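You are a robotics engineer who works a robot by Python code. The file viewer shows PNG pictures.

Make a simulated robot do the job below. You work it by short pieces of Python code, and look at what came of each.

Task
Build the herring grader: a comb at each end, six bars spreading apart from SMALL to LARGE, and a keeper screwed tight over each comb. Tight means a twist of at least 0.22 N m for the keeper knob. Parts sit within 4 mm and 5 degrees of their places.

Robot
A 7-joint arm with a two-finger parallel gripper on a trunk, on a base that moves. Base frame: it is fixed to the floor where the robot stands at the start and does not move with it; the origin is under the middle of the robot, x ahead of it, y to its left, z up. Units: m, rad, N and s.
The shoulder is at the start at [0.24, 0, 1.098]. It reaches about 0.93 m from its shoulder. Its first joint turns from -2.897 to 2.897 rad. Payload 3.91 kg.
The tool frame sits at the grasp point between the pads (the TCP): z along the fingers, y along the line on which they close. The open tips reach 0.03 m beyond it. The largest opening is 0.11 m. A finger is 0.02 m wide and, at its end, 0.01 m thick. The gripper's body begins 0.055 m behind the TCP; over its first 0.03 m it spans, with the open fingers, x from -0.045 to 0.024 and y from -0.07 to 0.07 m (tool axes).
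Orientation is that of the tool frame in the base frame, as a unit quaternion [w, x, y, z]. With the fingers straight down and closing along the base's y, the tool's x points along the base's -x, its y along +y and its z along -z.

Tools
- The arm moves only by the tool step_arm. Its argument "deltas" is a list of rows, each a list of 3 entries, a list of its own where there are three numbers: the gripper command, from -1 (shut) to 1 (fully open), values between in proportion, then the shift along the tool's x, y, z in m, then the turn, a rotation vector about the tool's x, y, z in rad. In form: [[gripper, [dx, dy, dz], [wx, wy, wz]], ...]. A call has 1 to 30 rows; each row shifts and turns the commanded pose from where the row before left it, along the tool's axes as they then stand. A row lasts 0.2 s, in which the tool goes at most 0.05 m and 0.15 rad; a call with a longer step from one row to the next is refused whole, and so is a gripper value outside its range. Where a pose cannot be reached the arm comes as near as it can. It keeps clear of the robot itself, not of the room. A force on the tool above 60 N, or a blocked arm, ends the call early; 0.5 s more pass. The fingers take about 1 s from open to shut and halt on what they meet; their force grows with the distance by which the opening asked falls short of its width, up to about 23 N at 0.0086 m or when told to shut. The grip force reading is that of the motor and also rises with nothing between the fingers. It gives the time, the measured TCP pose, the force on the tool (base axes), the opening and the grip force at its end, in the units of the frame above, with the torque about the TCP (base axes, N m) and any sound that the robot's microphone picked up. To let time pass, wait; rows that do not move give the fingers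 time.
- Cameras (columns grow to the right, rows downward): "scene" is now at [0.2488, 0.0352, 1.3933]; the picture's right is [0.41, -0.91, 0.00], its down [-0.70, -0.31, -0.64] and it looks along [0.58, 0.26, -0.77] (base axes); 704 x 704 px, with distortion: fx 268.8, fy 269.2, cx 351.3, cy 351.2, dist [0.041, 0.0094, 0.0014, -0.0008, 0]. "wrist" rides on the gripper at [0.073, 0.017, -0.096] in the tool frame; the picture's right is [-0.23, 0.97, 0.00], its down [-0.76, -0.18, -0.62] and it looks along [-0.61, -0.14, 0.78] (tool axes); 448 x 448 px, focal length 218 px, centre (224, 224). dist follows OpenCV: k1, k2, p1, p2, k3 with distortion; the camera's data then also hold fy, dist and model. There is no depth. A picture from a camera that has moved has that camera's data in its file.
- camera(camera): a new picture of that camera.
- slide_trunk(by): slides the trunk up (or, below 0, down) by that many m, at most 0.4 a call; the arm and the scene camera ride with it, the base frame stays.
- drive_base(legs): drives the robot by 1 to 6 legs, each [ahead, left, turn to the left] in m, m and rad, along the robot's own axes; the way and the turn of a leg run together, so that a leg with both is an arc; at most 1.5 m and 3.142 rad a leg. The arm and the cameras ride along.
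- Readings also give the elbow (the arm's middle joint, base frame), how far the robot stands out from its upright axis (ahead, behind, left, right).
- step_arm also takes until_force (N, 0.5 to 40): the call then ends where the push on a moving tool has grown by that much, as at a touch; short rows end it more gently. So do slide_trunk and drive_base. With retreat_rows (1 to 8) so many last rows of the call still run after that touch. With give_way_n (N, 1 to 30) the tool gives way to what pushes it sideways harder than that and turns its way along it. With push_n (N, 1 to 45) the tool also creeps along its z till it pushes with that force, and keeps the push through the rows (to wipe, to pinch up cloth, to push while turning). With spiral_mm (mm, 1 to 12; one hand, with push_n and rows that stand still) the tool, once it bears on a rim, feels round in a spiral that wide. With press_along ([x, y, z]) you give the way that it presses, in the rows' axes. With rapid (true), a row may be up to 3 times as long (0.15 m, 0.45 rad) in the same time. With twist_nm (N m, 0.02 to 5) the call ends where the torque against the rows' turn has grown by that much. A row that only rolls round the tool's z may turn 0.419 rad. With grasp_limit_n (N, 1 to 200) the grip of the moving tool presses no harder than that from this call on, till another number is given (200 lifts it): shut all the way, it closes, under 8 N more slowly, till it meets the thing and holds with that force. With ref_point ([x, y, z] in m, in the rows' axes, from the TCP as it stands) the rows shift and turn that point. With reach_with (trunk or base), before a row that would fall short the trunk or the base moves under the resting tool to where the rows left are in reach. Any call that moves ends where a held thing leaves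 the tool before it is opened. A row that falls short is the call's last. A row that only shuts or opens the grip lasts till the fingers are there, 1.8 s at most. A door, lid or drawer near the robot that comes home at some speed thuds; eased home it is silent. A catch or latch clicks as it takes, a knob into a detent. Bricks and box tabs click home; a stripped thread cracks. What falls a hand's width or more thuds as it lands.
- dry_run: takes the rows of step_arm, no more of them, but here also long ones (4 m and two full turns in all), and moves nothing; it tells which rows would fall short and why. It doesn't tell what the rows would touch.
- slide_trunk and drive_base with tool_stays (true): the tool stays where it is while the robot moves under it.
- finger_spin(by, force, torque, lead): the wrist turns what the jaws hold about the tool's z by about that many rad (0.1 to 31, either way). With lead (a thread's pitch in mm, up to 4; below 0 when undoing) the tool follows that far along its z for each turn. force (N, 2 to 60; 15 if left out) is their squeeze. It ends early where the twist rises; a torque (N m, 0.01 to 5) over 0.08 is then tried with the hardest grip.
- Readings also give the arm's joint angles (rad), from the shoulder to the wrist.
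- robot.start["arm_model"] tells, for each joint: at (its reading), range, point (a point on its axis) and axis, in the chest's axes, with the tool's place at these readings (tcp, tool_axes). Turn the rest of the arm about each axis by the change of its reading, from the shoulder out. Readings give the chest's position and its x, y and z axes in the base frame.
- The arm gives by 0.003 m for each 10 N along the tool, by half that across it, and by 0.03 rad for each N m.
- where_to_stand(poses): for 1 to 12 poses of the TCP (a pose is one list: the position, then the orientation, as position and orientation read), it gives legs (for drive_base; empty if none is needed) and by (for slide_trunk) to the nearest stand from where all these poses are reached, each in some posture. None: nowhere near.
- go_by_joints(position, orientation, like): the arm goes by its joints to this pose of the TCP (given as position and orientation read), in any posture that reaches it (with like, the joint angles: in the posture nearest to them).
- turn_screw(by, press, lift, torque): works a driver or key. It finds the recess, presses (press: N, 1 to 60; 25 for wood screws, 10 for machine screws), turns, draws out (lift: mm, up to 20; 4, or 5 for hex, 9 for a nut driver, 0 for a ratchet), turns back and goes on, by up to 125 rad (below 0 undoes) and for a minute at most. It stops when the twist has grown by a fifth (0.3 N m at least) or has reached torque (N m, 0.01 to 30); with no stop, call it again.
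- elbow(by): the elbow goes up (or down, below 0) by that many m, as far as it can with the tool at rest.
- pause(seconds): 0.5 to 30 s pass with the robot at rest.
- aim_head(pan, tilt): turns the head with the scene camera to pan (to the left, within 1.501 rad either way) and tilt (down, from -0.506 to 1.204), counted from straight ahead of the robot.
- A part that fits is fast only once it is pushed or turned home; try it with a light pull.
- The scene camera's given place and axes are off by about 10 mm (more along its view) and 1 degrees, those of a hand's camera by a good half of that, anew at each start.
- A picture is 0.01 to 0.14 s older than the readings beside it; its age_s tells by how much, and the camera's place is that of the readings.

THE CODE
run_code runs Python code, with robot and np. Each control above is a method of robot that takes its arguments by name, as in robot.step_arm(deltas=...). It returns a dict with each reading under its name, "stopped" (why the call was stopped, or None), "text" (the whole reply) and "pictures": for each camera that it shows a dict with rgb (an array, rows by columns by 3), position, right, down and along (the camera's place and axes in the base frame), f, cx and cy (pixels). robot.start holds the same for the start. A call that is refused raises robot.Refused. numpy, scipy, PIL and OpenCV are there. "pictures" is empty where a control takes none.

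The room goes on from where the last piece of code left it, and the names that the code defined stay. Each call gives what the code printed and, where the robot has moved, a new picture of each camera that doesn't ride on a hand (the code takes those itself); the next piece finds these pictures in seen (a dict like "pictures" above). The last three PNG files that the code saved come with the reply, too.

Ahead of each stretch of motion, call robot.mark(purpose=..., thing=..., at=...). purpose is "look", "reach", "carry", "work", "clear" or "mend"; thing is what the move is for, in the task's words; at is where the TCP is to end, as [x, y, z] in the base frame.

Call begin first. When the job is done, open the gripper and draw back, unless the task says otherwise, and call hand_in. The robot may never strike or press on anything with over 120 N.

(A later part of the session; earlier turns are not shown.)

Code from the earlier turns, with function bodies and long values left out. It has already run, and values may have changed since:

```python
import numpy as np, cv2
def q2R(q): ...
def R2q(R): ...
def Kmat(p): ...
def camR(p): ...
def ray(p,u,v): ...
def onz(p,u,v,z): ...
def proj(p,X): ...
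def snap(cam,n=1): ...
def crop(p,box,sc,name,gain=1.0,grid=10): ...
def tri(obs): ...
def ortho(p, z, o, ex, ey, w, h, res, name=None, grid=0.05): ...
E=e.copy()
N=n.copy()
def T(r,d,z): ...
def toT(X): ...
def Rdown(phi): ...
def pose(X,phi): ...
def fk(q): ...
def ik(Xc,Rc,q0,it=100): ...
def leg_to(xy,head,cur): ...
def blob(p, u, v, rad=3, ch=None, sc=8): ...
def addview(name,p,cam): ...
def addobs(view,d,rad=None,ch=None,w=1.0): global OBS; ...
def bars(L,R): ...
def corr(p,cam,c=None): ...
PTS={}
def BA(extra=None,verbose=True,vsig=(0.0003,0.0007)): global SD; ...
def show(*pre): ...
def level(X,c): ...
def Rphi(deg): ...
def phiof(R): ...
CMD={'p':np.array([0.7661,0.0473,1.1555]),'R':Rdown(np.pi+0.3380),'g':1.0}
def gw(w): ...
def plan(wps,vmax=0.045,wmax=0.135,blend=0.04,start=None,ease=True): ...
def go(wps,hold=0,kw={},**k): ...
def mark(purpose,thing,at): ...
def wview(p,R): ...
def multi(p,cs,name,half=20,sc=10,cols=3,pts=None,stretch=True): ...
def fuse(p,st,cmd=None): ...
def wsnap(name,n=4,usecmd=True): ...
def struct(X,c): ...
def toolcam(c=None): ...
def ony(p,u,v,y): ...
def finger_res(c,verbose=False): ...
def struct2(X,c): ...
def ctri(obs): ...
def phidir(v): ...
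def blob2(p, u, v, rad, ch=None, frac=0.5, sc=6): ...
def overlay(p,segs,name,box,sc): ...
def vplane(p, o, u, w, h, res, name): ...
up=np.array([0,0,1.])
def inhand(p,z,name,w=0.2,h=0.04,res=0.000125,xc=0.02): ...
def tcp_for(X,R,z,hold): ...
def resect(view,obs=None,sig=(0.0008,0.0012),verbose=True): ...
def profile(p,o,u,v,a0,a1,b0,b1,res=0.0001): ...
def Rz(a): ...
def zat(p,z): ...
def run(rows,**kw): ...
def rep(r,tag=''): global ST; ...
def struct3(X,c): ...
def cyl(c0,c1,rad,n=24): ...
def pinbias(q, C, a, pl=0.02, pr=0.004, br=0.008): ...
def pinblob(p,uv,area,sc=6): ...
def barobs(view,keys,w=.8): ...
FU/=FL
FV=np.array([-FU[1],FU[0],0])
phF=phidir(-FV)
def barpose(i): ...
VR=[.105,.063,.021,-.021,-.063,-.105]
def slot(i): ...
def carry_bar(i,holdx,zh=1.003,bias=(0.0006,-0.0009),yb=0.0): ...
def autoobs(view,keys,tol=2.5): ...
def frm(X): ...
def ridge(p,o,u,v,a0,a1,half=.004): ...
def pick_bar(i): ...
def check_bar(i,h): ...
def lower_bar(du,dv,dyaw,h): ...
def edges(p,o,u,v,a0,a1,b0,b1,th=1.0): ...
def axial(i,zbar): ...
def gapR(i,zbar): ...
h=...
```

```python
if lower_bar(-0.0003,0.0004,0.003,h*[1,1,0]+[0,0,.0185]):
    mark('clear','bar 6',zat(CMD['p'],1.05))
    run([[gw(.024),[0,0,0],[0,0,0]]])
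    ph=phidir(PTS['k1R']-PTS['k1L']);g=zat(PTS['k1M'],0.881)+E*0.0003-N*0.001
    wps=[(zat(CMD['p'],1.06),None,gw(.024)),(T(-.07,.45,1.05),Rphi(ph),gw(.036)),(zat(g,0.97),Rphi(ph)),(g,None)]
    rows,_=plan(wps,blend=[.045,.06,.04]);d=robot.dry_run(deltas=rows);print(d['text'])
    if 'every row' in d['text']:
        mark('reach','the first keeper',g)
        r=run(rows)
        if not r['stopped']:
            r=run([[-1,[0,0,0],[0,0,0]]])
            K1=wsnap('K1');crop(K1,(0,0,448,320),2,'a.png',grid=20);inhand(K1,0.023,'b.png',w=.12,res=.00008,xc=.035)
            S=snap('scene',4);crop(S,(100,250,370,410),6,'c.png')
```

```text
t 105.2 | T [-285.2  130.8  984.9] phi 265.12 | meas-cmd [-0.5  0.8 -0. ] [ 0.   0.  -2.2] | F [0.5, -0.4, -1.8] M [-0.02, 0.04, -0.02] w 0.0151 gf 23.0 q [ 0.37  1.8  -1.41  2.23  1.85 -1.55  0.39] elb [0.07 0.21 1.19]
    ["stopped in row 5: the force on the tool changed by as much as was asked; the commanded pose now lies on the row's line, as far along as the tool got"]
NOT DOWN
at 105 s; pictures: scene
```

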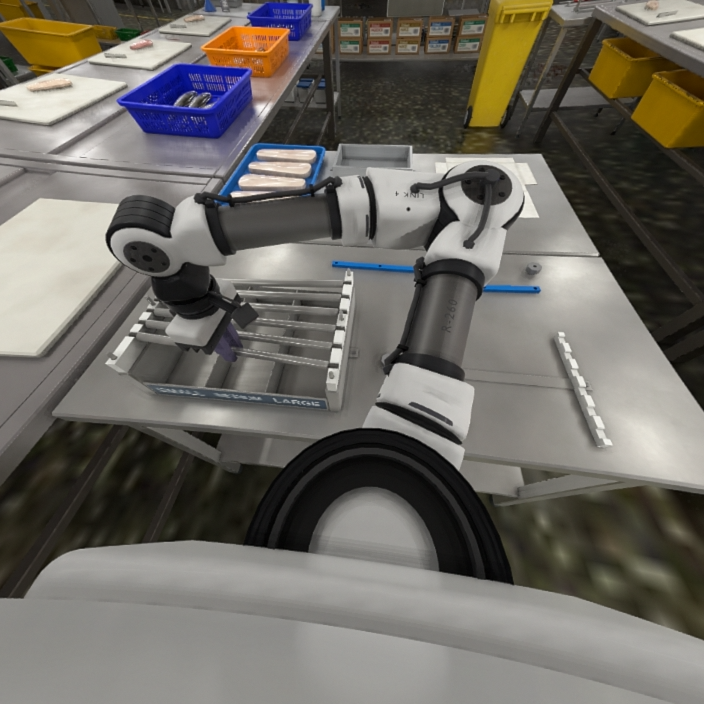

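```python
S=snap('scene',6);multi(S,[(140,325),(335,355)],'a.png',half=30,sc=12,cols=2,stretch=False)
Hh=wsnap('H6b',2,usecmd=False);print(toT(Hh['tcp'])*1000)
```

```text
H6b cam-cmd [-1.5  1.8 -2.2] [ 2.1 -0.9 -5.3]
[-285.72930359  131.25911872  983.78233653]
at 105 s; pictures: a.png
```

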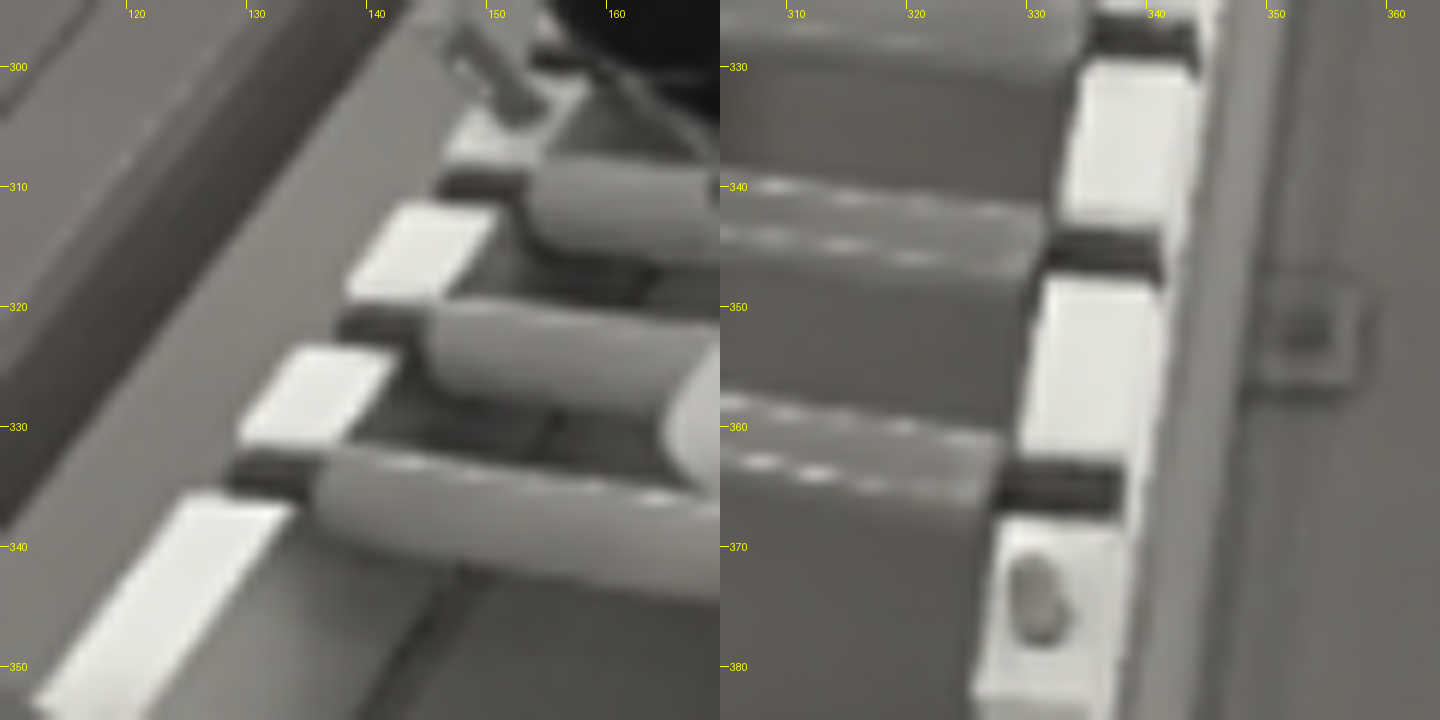

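```python
CMD['p'][2]=0.9835
mark('clear','bar 6',zat(CMD['p'],1.05))
run([[gw(.024),[0,0,0],[0,0,0]]])
ph=phidir(PTS['k1R']-PTS['k1L']);g=zat(PTS['k1M'],0.881)+E*0.0003-N*0.001
wps=[(zat(CMD['p'],1.06),None,gw(.024)),(T(-.07,.45,1.05),Rphi(ph),gw(.036)),(zat(g,0.97),Rphi(ph)),(g,None)]
rows,_=plan(wps,blend=[.045,.06,.04]);d=robot.dry_run(deltas=rows);print(d['text'])
if 'every row' in d['text']:
    mark('reach','the first keeper',g)
    r=run(rows)
    if not r['stopped']:
        r=run([[-1,[0,0,0],[0,0,0]]])
        K1=wsnap('K1');crop(K1,(0,0,448,320),2,'a.png',grid=20);inhand(K1,0.023,'b.png',w=.12,res=.00008,xc=.035)
        S=snap('scene',4);crop(S,(100,250,370,410),6,'c.png')
```

```text
t 105.9 | T [-285.2  130.8  985. ] phi 265.12 | meas-cmd [-0.5  0.8  1.5] [ 0.   0.  -2.2] | F [-0.2, -0.1, -0.3] M [-0.01, 0.01, -0.04] w 0.0239 gf 0.0 q [ 0.37  1.8  -1.41  2.23  1.85 -1.55  0.39] elb [0.07 0.21 1.19]
    ['mean force: [-0.11, 0.08, -0.63]']
every row is in reach
 t 109.7 | T [-23.5 520.3 883.1] phi 268.56 | meas-cmd [0.8 1.3 2.1] [-2.8 -0.4 -0.9] | F [0.0, -0.4, -0.2] M [-0.02, -0.03, 0.03] w 0.0362 gf 0.1 q [ 0.55  1.55 -1.57  1.1   1.55 -1.56 -1.  ] elb [0.13 0.19 1.09]
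 t 110.5 | T [-24.7 519.  884.3] phi 268.56 | meas-cmd [-0.4  0.1  3.3] [-2.8 -0.4 -0.9] | F [-0.7, 0.3, -0.1] M [-0.01, 0.01, -0.05] w 0.0151 gf 23.1 q [ 0.55  1.55 -1.57  1.1   1.55 -1.56 -1.  ] elb [0.13 0.19 1.09]
    ['mean force: [-0.16, 0.01, -0.05]']
K1 cam-cmd [-0.3  1.4  2.3] [ 0.1  0.1 -4.9]
at 111 s; pictures: scene, a.png, b.png, c.png
```

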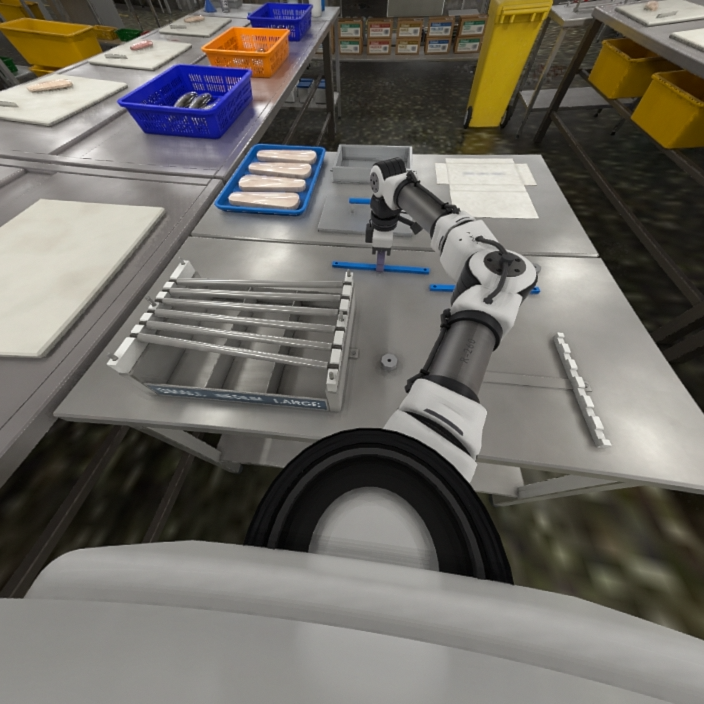

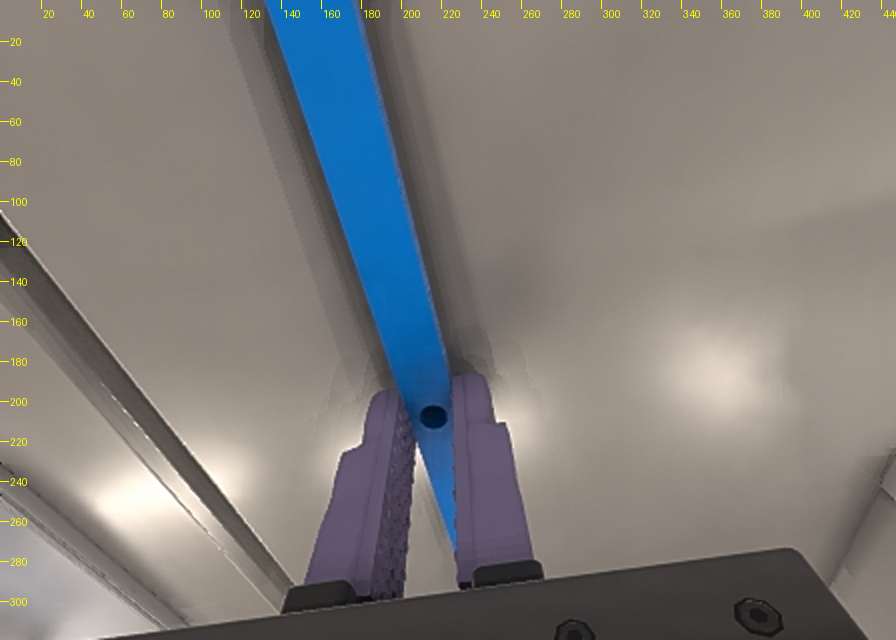

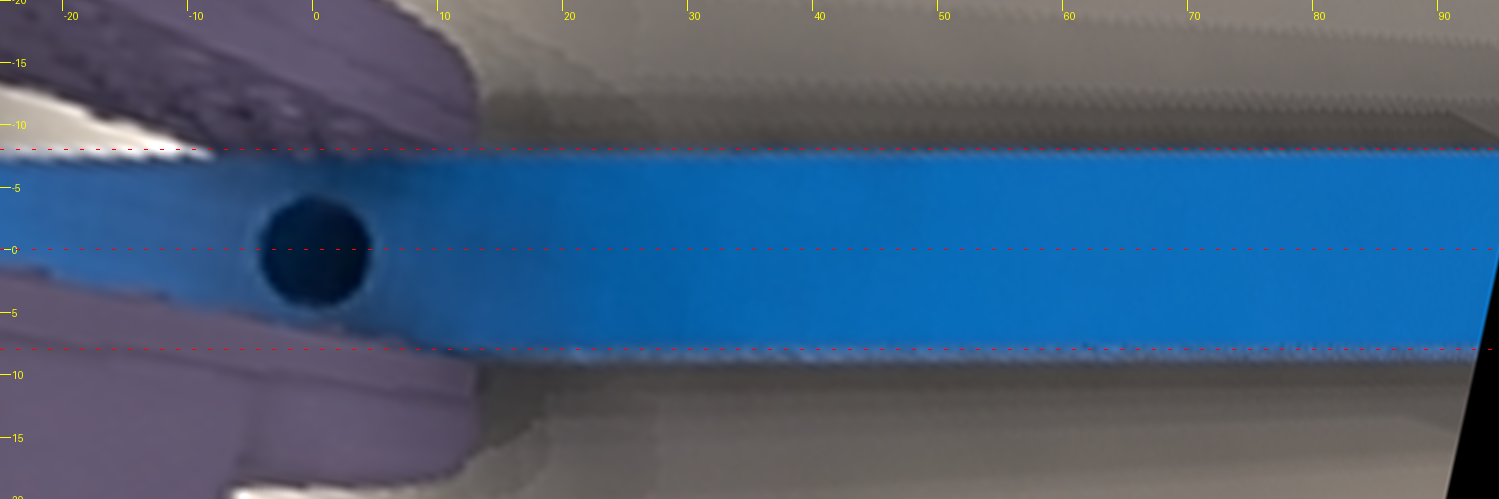

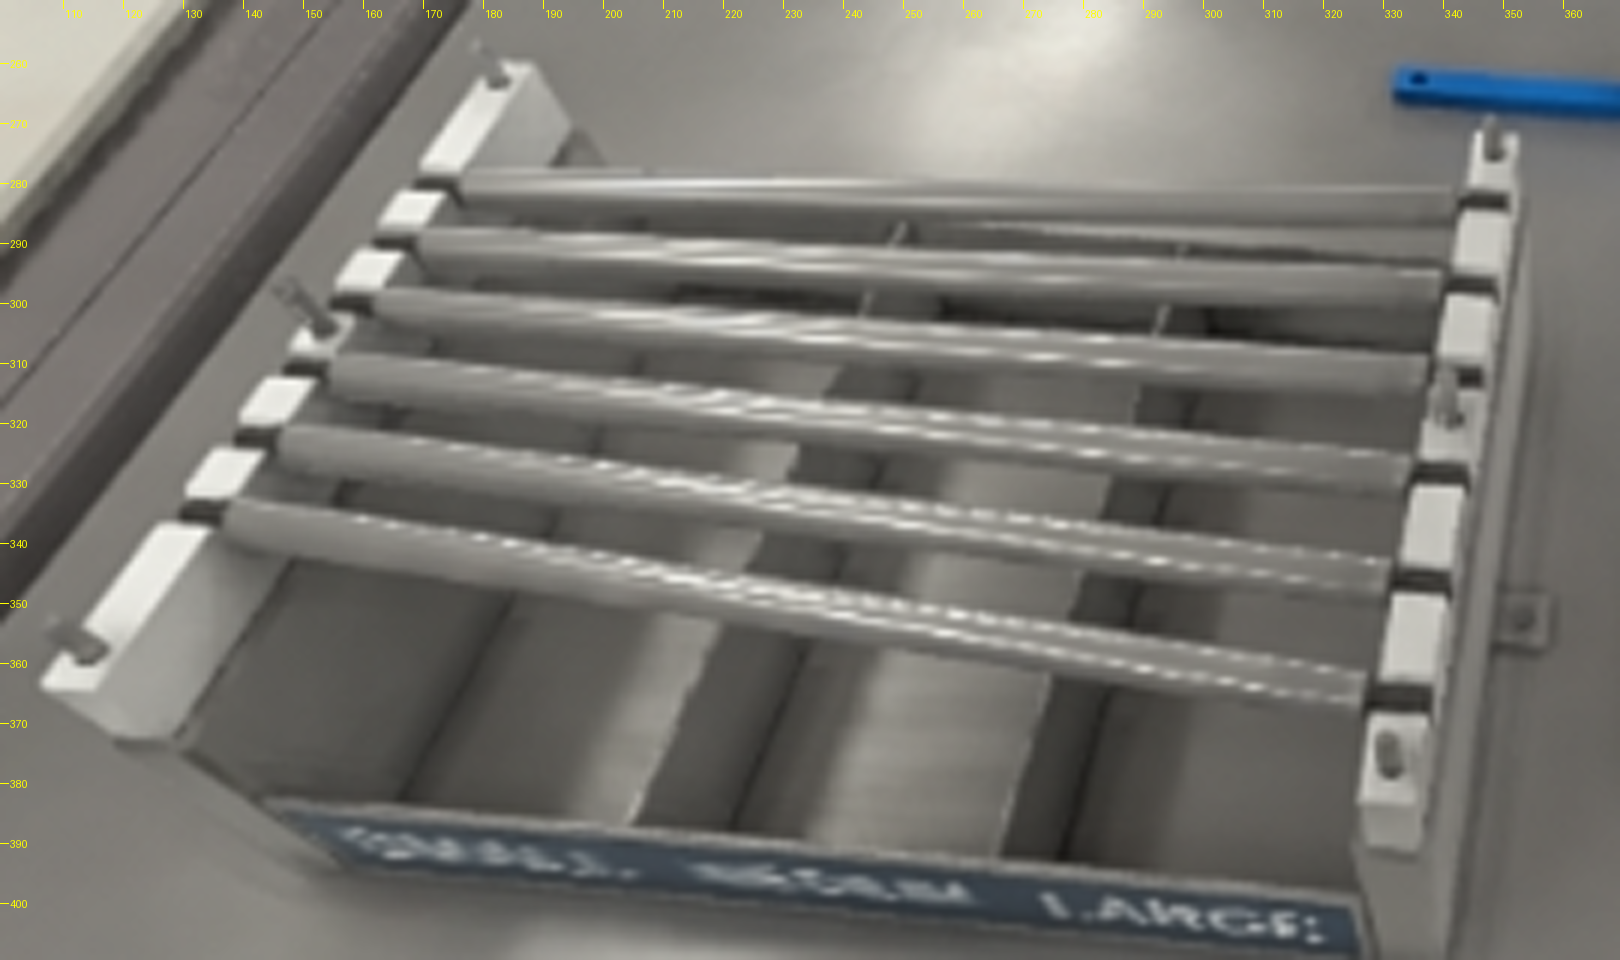

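```python
CMD['p']=CMD['p']+up*0.0018+N*0.0008
def keeper_hold(p):
    # edges of the keeper's top face give its depth and its turn in the hand; the hole gives its middle
    tc=toolcam();tc['rgb']=p['rgb'];z=0.024
    bl=dict(tc);a=p['rgb'].astype(float);bl['rgb']=np.repeat(np.clip(a[...,2]-a[...,0],0,255)[...,None],3,2)
    out=[]
    for x0 in (0.02,0.045,0.07):
        b,pr=profile(bl,np.array([0,0,z]),np.array([1.,0,0]),np.array([0,1.,0]),x0,x0+.02,-.014,.014,0.00005)
        top=np.median(pr[np.abs(b)<.004]);m=b[pr>top*.5];m2=b[pr>top*.8];out.append((x0+.01,m[0],m2[-1],m[-1]))
    print((np.array(out)*1000).round(2))
    uv=proj(tc,[0,0,z])[0];u_=blob(p,*uv,7.5,2)
    return np.array(out),u_
o_,uvh=keeper_hold(K1);print(uvh,[(onz(toolcam(),*uvh,z)*1000).round(2) for z in(.024,.0253)],K1['Rt'].T@(PTS['k1M']-K1['tcp'])*1000)
hold=onz(toolcam(),*uvh,.0250);hold[2]=0
hv=tcp_for(PTS['pLMb'],Rphi(phF),1.034,hold)
wps=[(zat(CMD['p']-N*0.01,1.0),None),(T(-.2,.40,1.07),Rphi(235)),(hv+up*0.024+E*0.015,Rphi(phF+1)),(hv,Rphi(phF-0.15))]
rows,_=plan(wps,blend=[.05,.06,.02],vmax=.04);d=robot.dry_run(deltas=rows);print(len(rows),d['text'])
if 'every row' in d['text']:
    mark('carry','the first keeper',zat(hv,1.005))
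    r=run(rows)
    K2=wsnap('K2');crop(K2,(0,0,448,320),3,'a.png',grid=20);print(keeper_hold(K2)[1])
    S=snap('scene',4);crop(S,(60,220,240,400),6,'c.png')
```

```text
[[30.   -7.9   7.4   8.1 ]
 [55.   -7.95  7.45  8.05]
 [80.   -8.05  7.45  7.95]]
(216.36619968830465, 207.89257521344356) [array([-0.18,  0.14, 24.  ]), array([-1.03, -0.1 , 25.3 ])] [-0.10331483 -0.49018945 24.86987483]
19 every row is in reach
 t 114.8 | T [-474.2  219.1 1032.3] phi 179.33 | meas-cmd [ 1.  -1.4 -1.7] [-4.3  1.3 -3.1] | F [0.1, -0.2, -1.3] M [0.0, 0.02, 0.0] w 0.0151 gf 23.2 q [-0.16  1.88 -1.56  1.44  1.88 -1.62  1.63] elb [-0.12  0.2   1.21]
K2 cam-cmd [ 0.2 -0.7 -2.8] [-3.6  0.4 -2.9]
[[30.   -7.8   7.4   8.1 ]
 [55.   -7.9   7.55  8.15]
 [80.   -7.95  7.5   8.05]]
(217.40842651757188, 208.87448083067093)
at 115 s; pictures: scene, a.png, c.png
```

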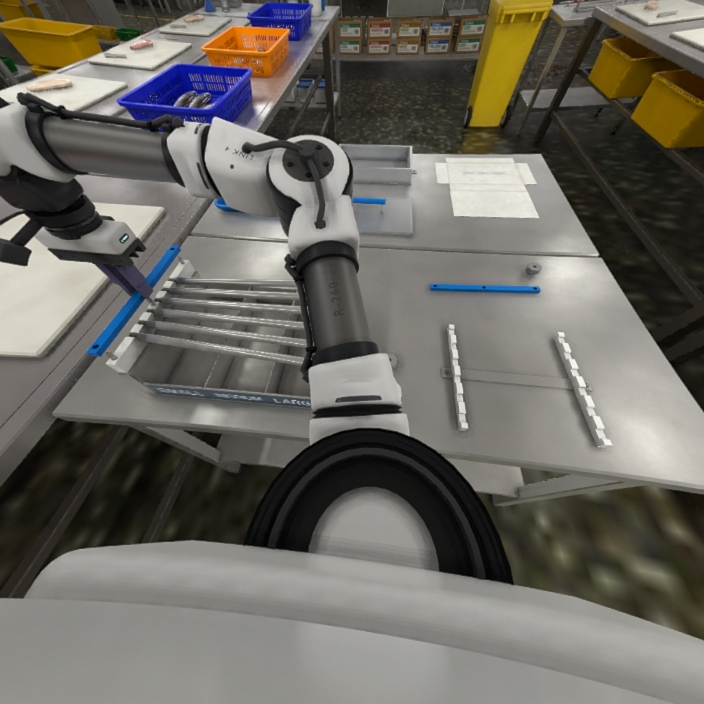

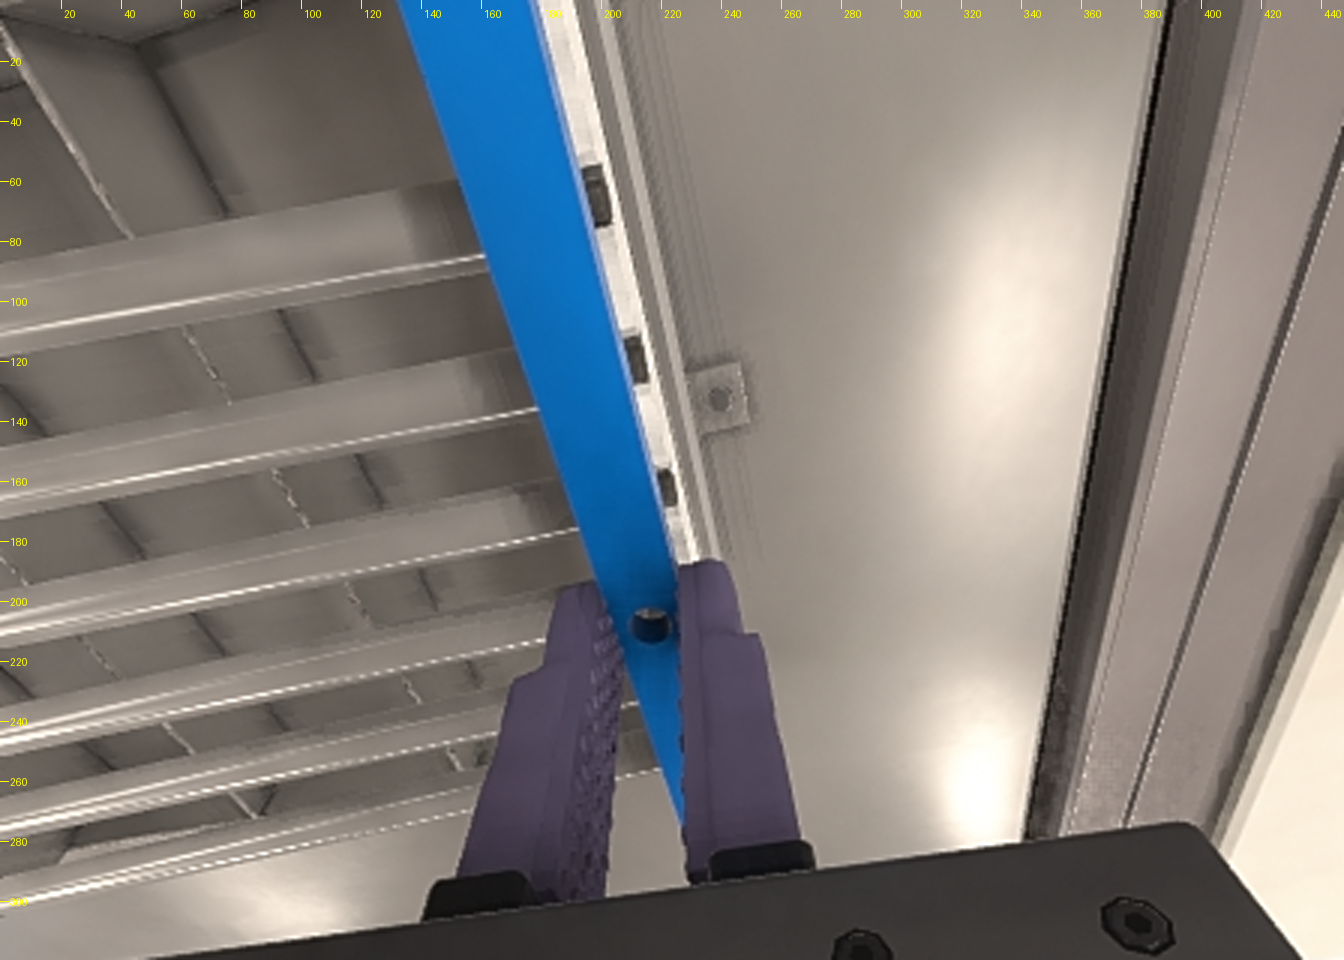

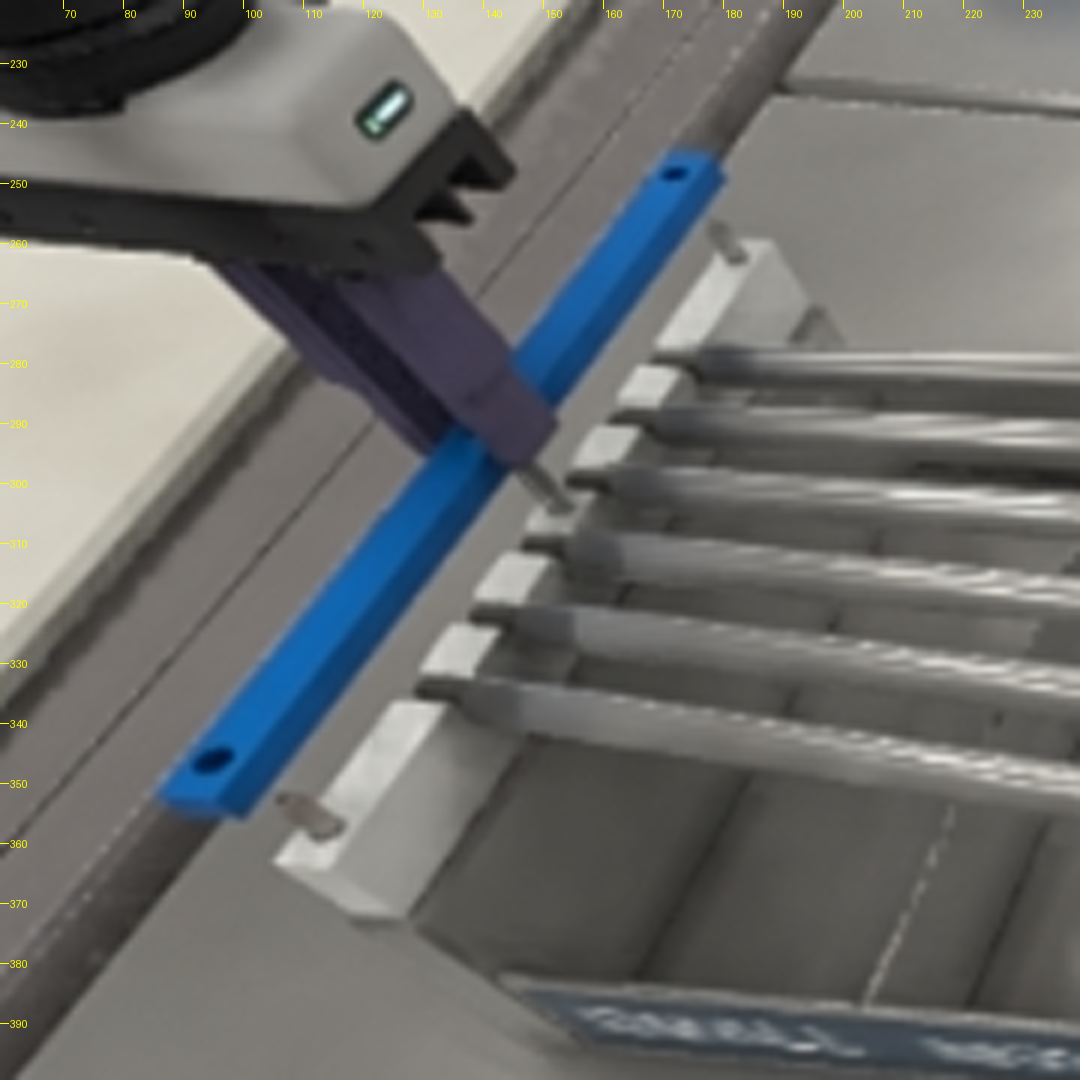

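```python
q=corr(K2,'w');pr={k:proj(q,PTS[k])[0].round(1) for k in('tL','d2B','d1B')};print(pr)
multi(K2,[pr['tL'],pr['d2B'],pr['d1B'],(216,208)],'a.png',half=16,sc=12,cols=4,pts=list(pr.values()))
ortho(q,0.967,PTS['pLMb']-FV*.045,FV,-FU,0.14,0.05,0.0001,'b.png',grid=0.005)
for nm,qq in(('K2',q),('W7',resect('W7',verbose=False)),('W6',resect('W6',verbose=False))):
    print(nm,[edges(qq,zat(PTS['pLMb'],.940),FV,-FU,a0,a1,.006,.02,1.0) for a0,a1 in((-.095,-.08),(-.04,-.02))])
```

```text
{'tL': array([239.9, 131.7]), 'd2B': array([ 85.5, 272. ]), 'd1B': array([156.4, 260.4])}
K2 [[(8.1, -10.5), (12.1, 4.8), (14.9, -5.1), (17.0, 1.4)], [(6.4, 1.4), (7.8, -8.0), (12.0, 3.9), (14.7, -4.5)]]
W7 [[(8.6, -9.3), (12.6, 3.5), (16.1, -3.7), (18.2, 1.1)], [(8.4, -8.5), (9.8, -1.6), (12.6, 4.3), (16.0, -4.3)]]
W6 [[(8.7, 1.4), (9.8, -1.2), (12.5, 3.6), (15.2, -4.8), (17.1, 1.4)], [(8.5, 3.0), (9.7, -2.3), (12.5, 2.8), (15.1, -3.9)]]
at 115 s; pictures: a.png, b.png
```

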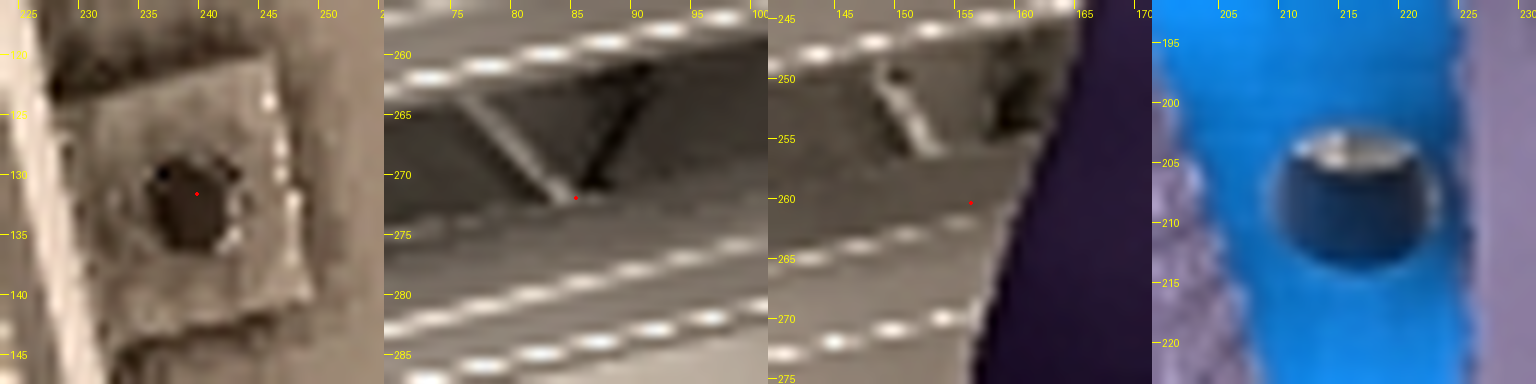

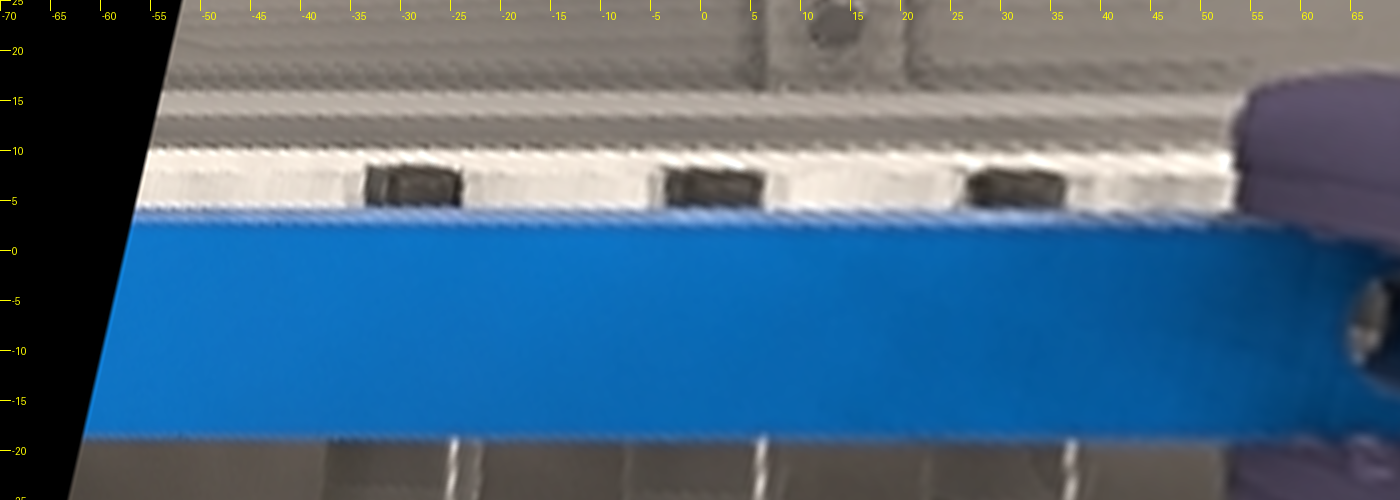

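```python
addobs('K2',{'tL':(239.4,132.6)},w=.8);addobs('K2',{'d2B':(85.0,272.4)},w=.4)
q=resect('K2');hold=onz(toolcam(),216.4,208.0,.0250)
def misfit(q,X,hold): 
    hp=q['tcp']+q['Rt']@hold;d=X-hp;return d@FU,d@FV,np.radians(phF-phiof(q['Rt']))
du,dv,dy=misfit(q,PTS['pLMt'],hold+[0,0,.01]);print(hold*1000,du*1000,dv*1000,dy*1000,'bottom z',(q['tcp']+q['Rt']@(hold+[0,0,.01]))[2])
p0=CMD['p']+FU*du+FV*dv;R0=Rz(dy)@CMD['R']
rows,_=plan([(zat(p0,1.031),R0)],vmax=0.005,ease=False)
r2,_=plan([(zat(p0,1.003),None)],vmax=0.004,ease=False,start={'p':zat(p0,1.031),'R':R0,'g':-1})
r=run(rows+r2,until_force=5)
K3=wsnap('K3',usecmd=False);crop(K3,(0,0,448,320),2,'a.png',grid=20);keeper_hold(K3)
S=snap('scene',4);crop(S,(60,220,240,400),6,'c.png')
```

```text
K2 resect [ 0.4 -0.7 -0.2  0.5  0.3 -0.1] {'tL': [0.0, -0.1], 'd2B': [0.2, 0.1]}
[-0.91853613 -0.04005512 25.        ] 0.044168421462804364 1.4476782533630832 5.369546886075997 bottom z 0.9971401652004998
 t 117.2 | T [-475.9  221.7 1003.9] phi 179.46 | meas-cmd [-0.7 -0.3 -0. ] [-2.6  3.6 -6.2] | F [-0.2, -0.2, -0.3] M [0.0, -0.05, -0.02] w 0.0151 gf 23.4 q [-0.16  1.84 -1.58  1.46  1.84 -1.6   1.63] elb [-0.12  0.21  1.19]
    ["stopped in row 8: the force on the tool changed by as much as was asked; the commanded pose now lies on the row's line, as far along as the tool got"]
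K3 cam-cmd [ 0.8  0.8 -0.8] [-2.3  0.9 -6.3]
[[30.   -7.8   7.4   8.1 ]
 [55.   -7.9   7.55  8.15]
 [80.   -7.95  7.55  8.1 ]]
at 117 s; pictures: scene, a.png, c.png
```

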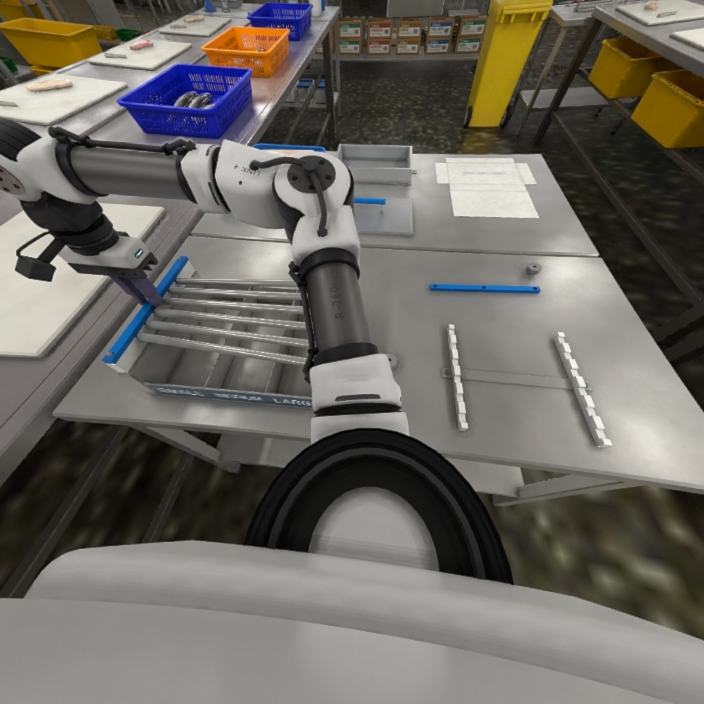

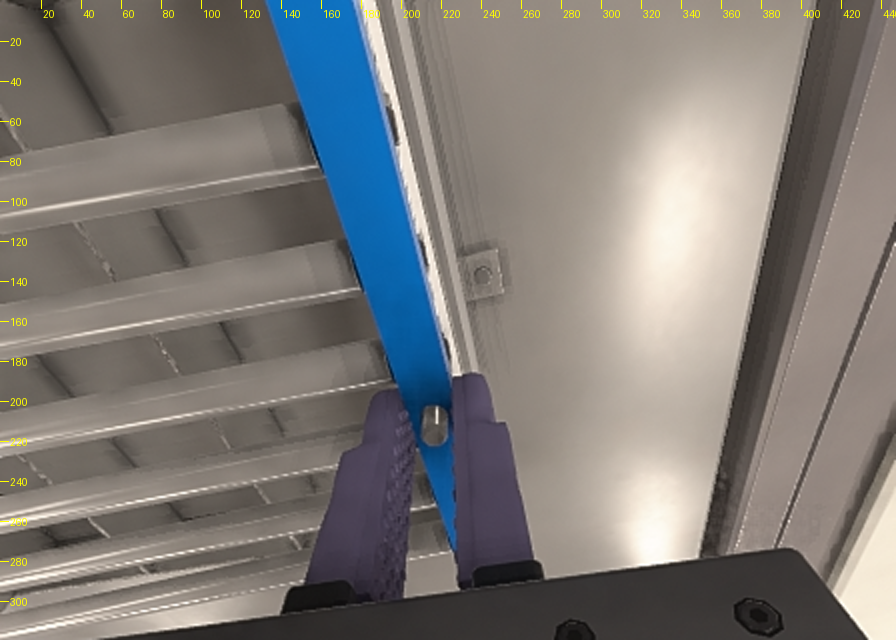

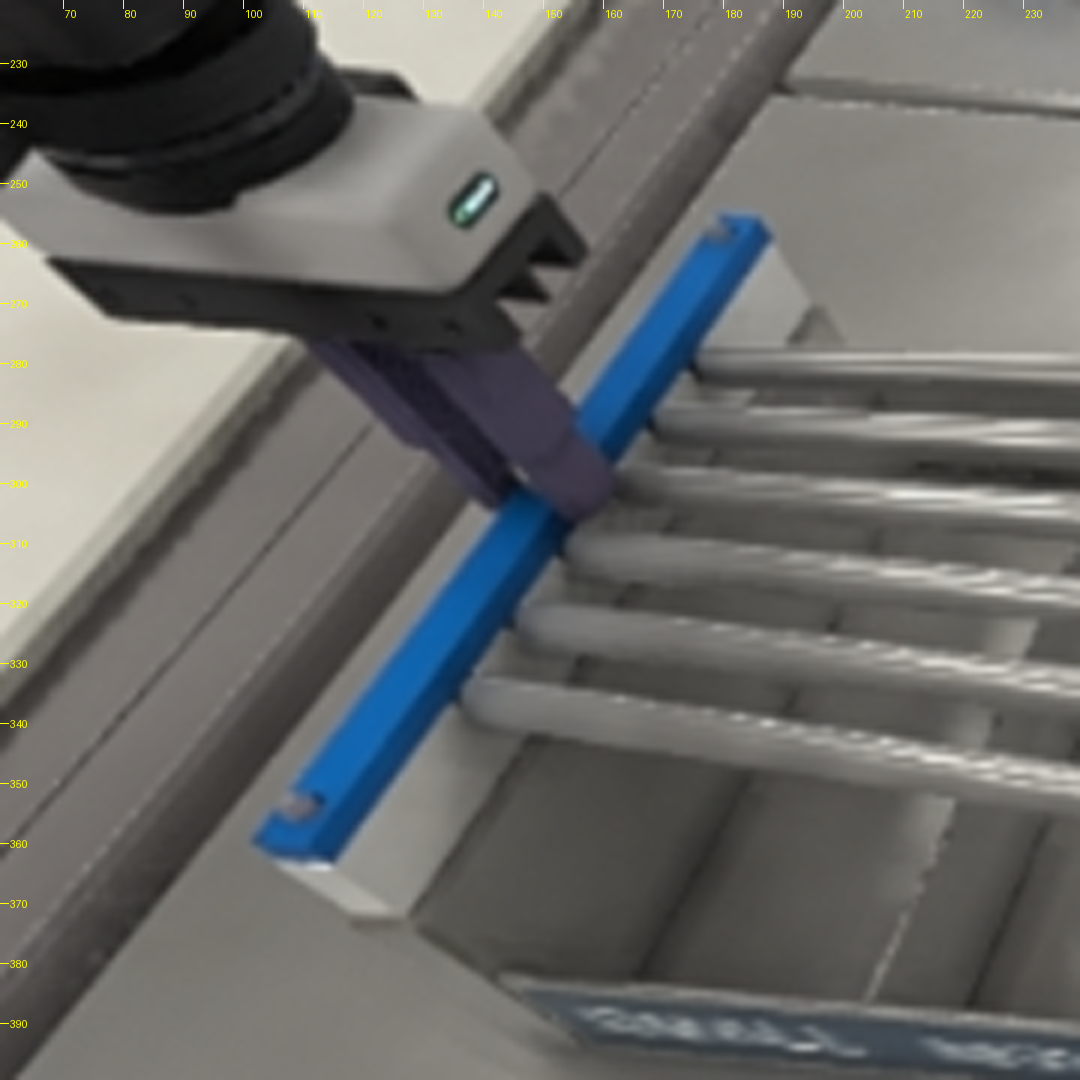

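```python
mark('clear','the first keeper',zat(CMD['p'],1.06))
run([[gw(.03),[0,0,0],[0,0,0]]])
ph=phidir(PTS['k2R']-PTS['k2L']);g=zat(PTS['k2M'],0.882)
wps=[(zat(CMD['p'],1.075),None),(T(.10,.41,1.06),Rphi(ph-10),gw(.036)),(zat(g,0.97),Rphi(ph)),(g,None)]
rows,_=plan(wps,blend=[.035,.08,.04]);d=robot.dry_run(deltas=rows);print(d['text'])
if 'every row' in d['text']:
    mark('reach','the second keeper',g)
    r=run(rows)
    if not r['stopped']:
        r=run([[-1,[0,0,0],[0,0,0]]])
        K4=wsnap('K4');crop(K4,(0,0,448,320),2,'a.png',grid=20);inhand(K4,0.023,'b.png',w=.12,res=.00008,xc=.035)
        o_,uvh=keeper_hold(K4);print(uvh,[(onz(toolcam(),*uvh,z)*1000).round(2) for z in(.022,.024)],K4['Rt'].T@(PTS['k2M']-K4['tcp'])*1000)
```

```text
t 117.8 | T [-475.7  223.2 1003. ] phi 179.46 | meas-cmd [-0.5  1.3 -0.9] [-2.6  3.6 -6.2] | F [0.7, 0.1, -0.4] M [0.01, -0.03, 0.02] w 0.03 gf 0.1 q [-0.16  1.83 -1.58  1.46  1.84 -1.6   1.63] elb [-0.12  0.21  1.19]
    ['mean force: [-0.29, -0.12, 0.35]']
every row is in reach
 t 122.9 | T [257.3 453.9 883.3] phi 272.34 | meas-cmd [ 2.3 -2.4  1.3] [-1.7  1.1  0.6] | F [0.4, -0.3, 0.1] M [0.02, 0.04, -0.01] w 0.0358 gf 0.1 q [ 1.    1.56 -1.56  1.1   1.56 -1.58 -1.51] elb [0.26 0.09 1.09]
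 t 123.6 | T [257.4 453.7 883.3] phi 272.34 | meas-cmd [ 2.4 -2.5  1.3] [-1.7  1.1  0.6] | F [0.0, 0.0, 0.2] M [0.0, 0.01, -0.02] w 0.0153 gf 23.2 q [ 1.    1.56 -1.56  1.1   1.56 -1.58 -1.51] elb [0.26 0.09 1.09]
    ['mean force: [0.1, -0.12, 0.43]']
K4 cam-cmd [-0.1 -2.2  0.2] [0.2 3.6 0.9]
[[30.   -8.1   7.35  8.  ]
 [55.   -8.15  7.5   8.05]
 [80.   -8.2   7.5   8.05]]
(216.6030548049316, 210.0241196588414) [array([-0.47,  0.27, 22.  ]), array([-1.81, -0.1 , 24.  ])] [-0.7468579  -1.74249468 24.31235403]
at 124 s; pictures: scene, a.png, b.png
```

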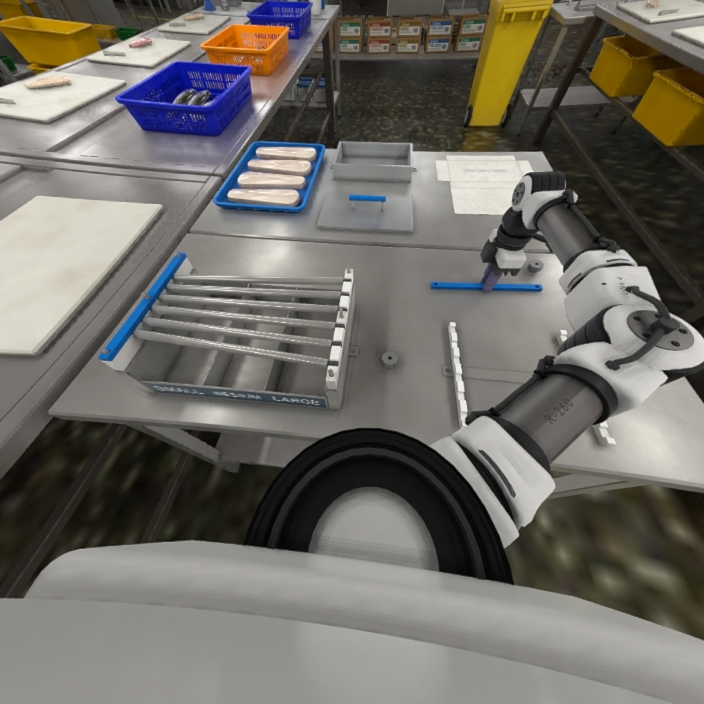

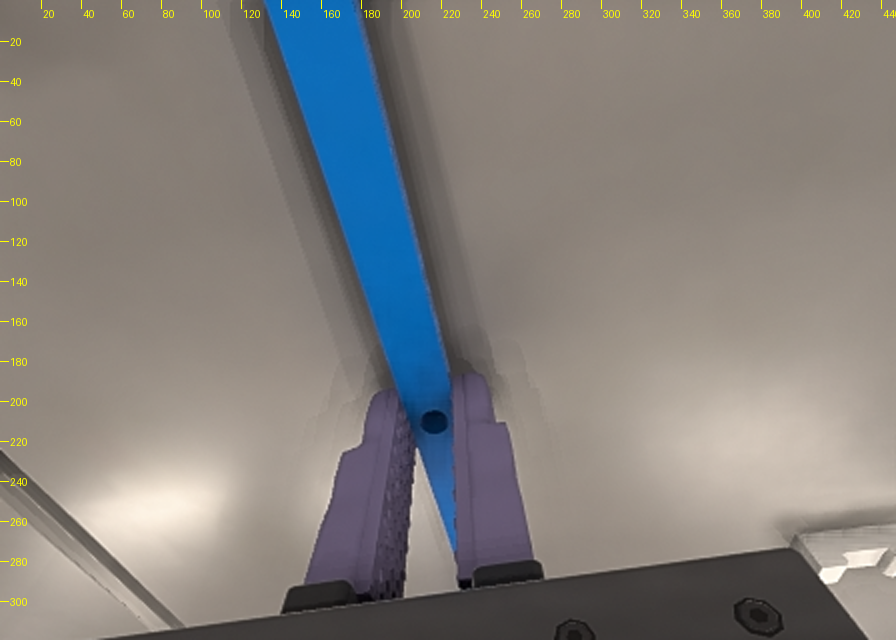

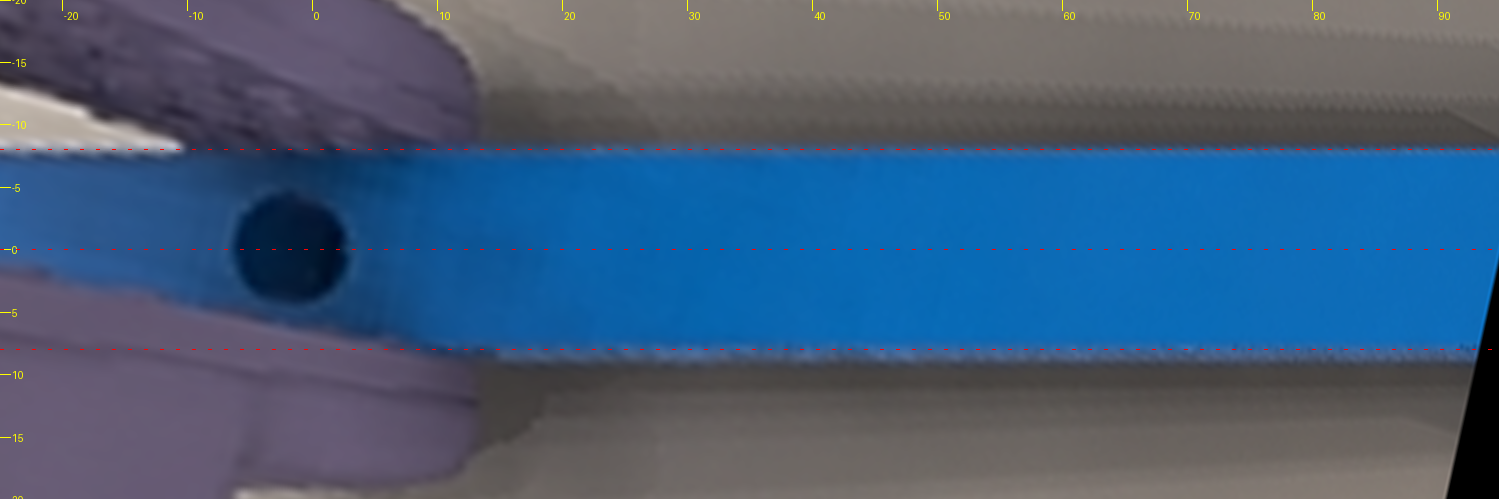

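```python
tc=toolcam();uvh=proj(tc,[-.00165,-.0001,.023])[0];hold=onz(tc,*uvh,.0241);print(uvh,hold*1000)
hv=tcp_for(PTS['pRMb'],Rphi(phF),1.032,hold*[1,1,0])+N*0.0008
wps=[(zat(CMD['p']-N*0.01,0.99),None),(T(.08,.34,1.06),Rphi(228)),(hv+up*0.024+E*0.015,Rphi(phF+1)),(hv,Rphi(phF))]
rows,_=plan(wps,blend=[.05,.06,.02],vmax=.04);d=robot.dry_run(deltas=rows);print(len(rows),d['text'])
if 'every row' in d['text']:
    mark('carry','the second keeper',zat(hv,1.004))
    r=run(rows)
    K5=wsnap('K5');crop(K5,(0,0,448,320),3,'a.png',grid=20);print(keeper_hold(K5)[1])
    q=corr(K5,'w');pr={k:proj(q,PTS[k])[0].round(1) for k in('n1','d2B','d1B','tR')};print(pr)
    multi(K5,[pr['n1'],pr['d2B'],pr['d1B'],(216,210)],'b.png',half=16,sc=12,cols=4,pts=list(pr.values())+[uvh])
```

```text
[216.51687316 210.71587245] [-2.39375414 -0.30596133 24.1       ]
17 every row is in reach
 t 127.5 | T [ -97.2  217.8 1032.6] phi 179.58 | meas-cmd [-1.6  0.4  0.6] [-2.3  1.6 -1.5] | F [-0.3, 0.9, -0.5] M [0.0, 0.01, 0.01] w 0.0152 gf 23.0 q [ 0.99  1.89 -1.31  2.23  1.98 -1.57  1.29] elb [0.24 0.08 1.22]
K5 cam-cmd [-1.  -0.1  0.8] [-2.4 -1.1 -4.2]
[[30.   -8.    7.4   8.1 ]
 [55.   -8.05  7.45  8.1 ]
 [80.   -8.1   7.55  8.15]]
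(218.56836077308517, 210.96103256979242)
{'n1': array([123.9, 141.9]), 'd2B': array([338.1, 230.3]), 'd1B': array([437.3, 214.1]), 'tR': array([199.4, 141. ])}
at 128 s; pictures: scene, a.png, b.png
```

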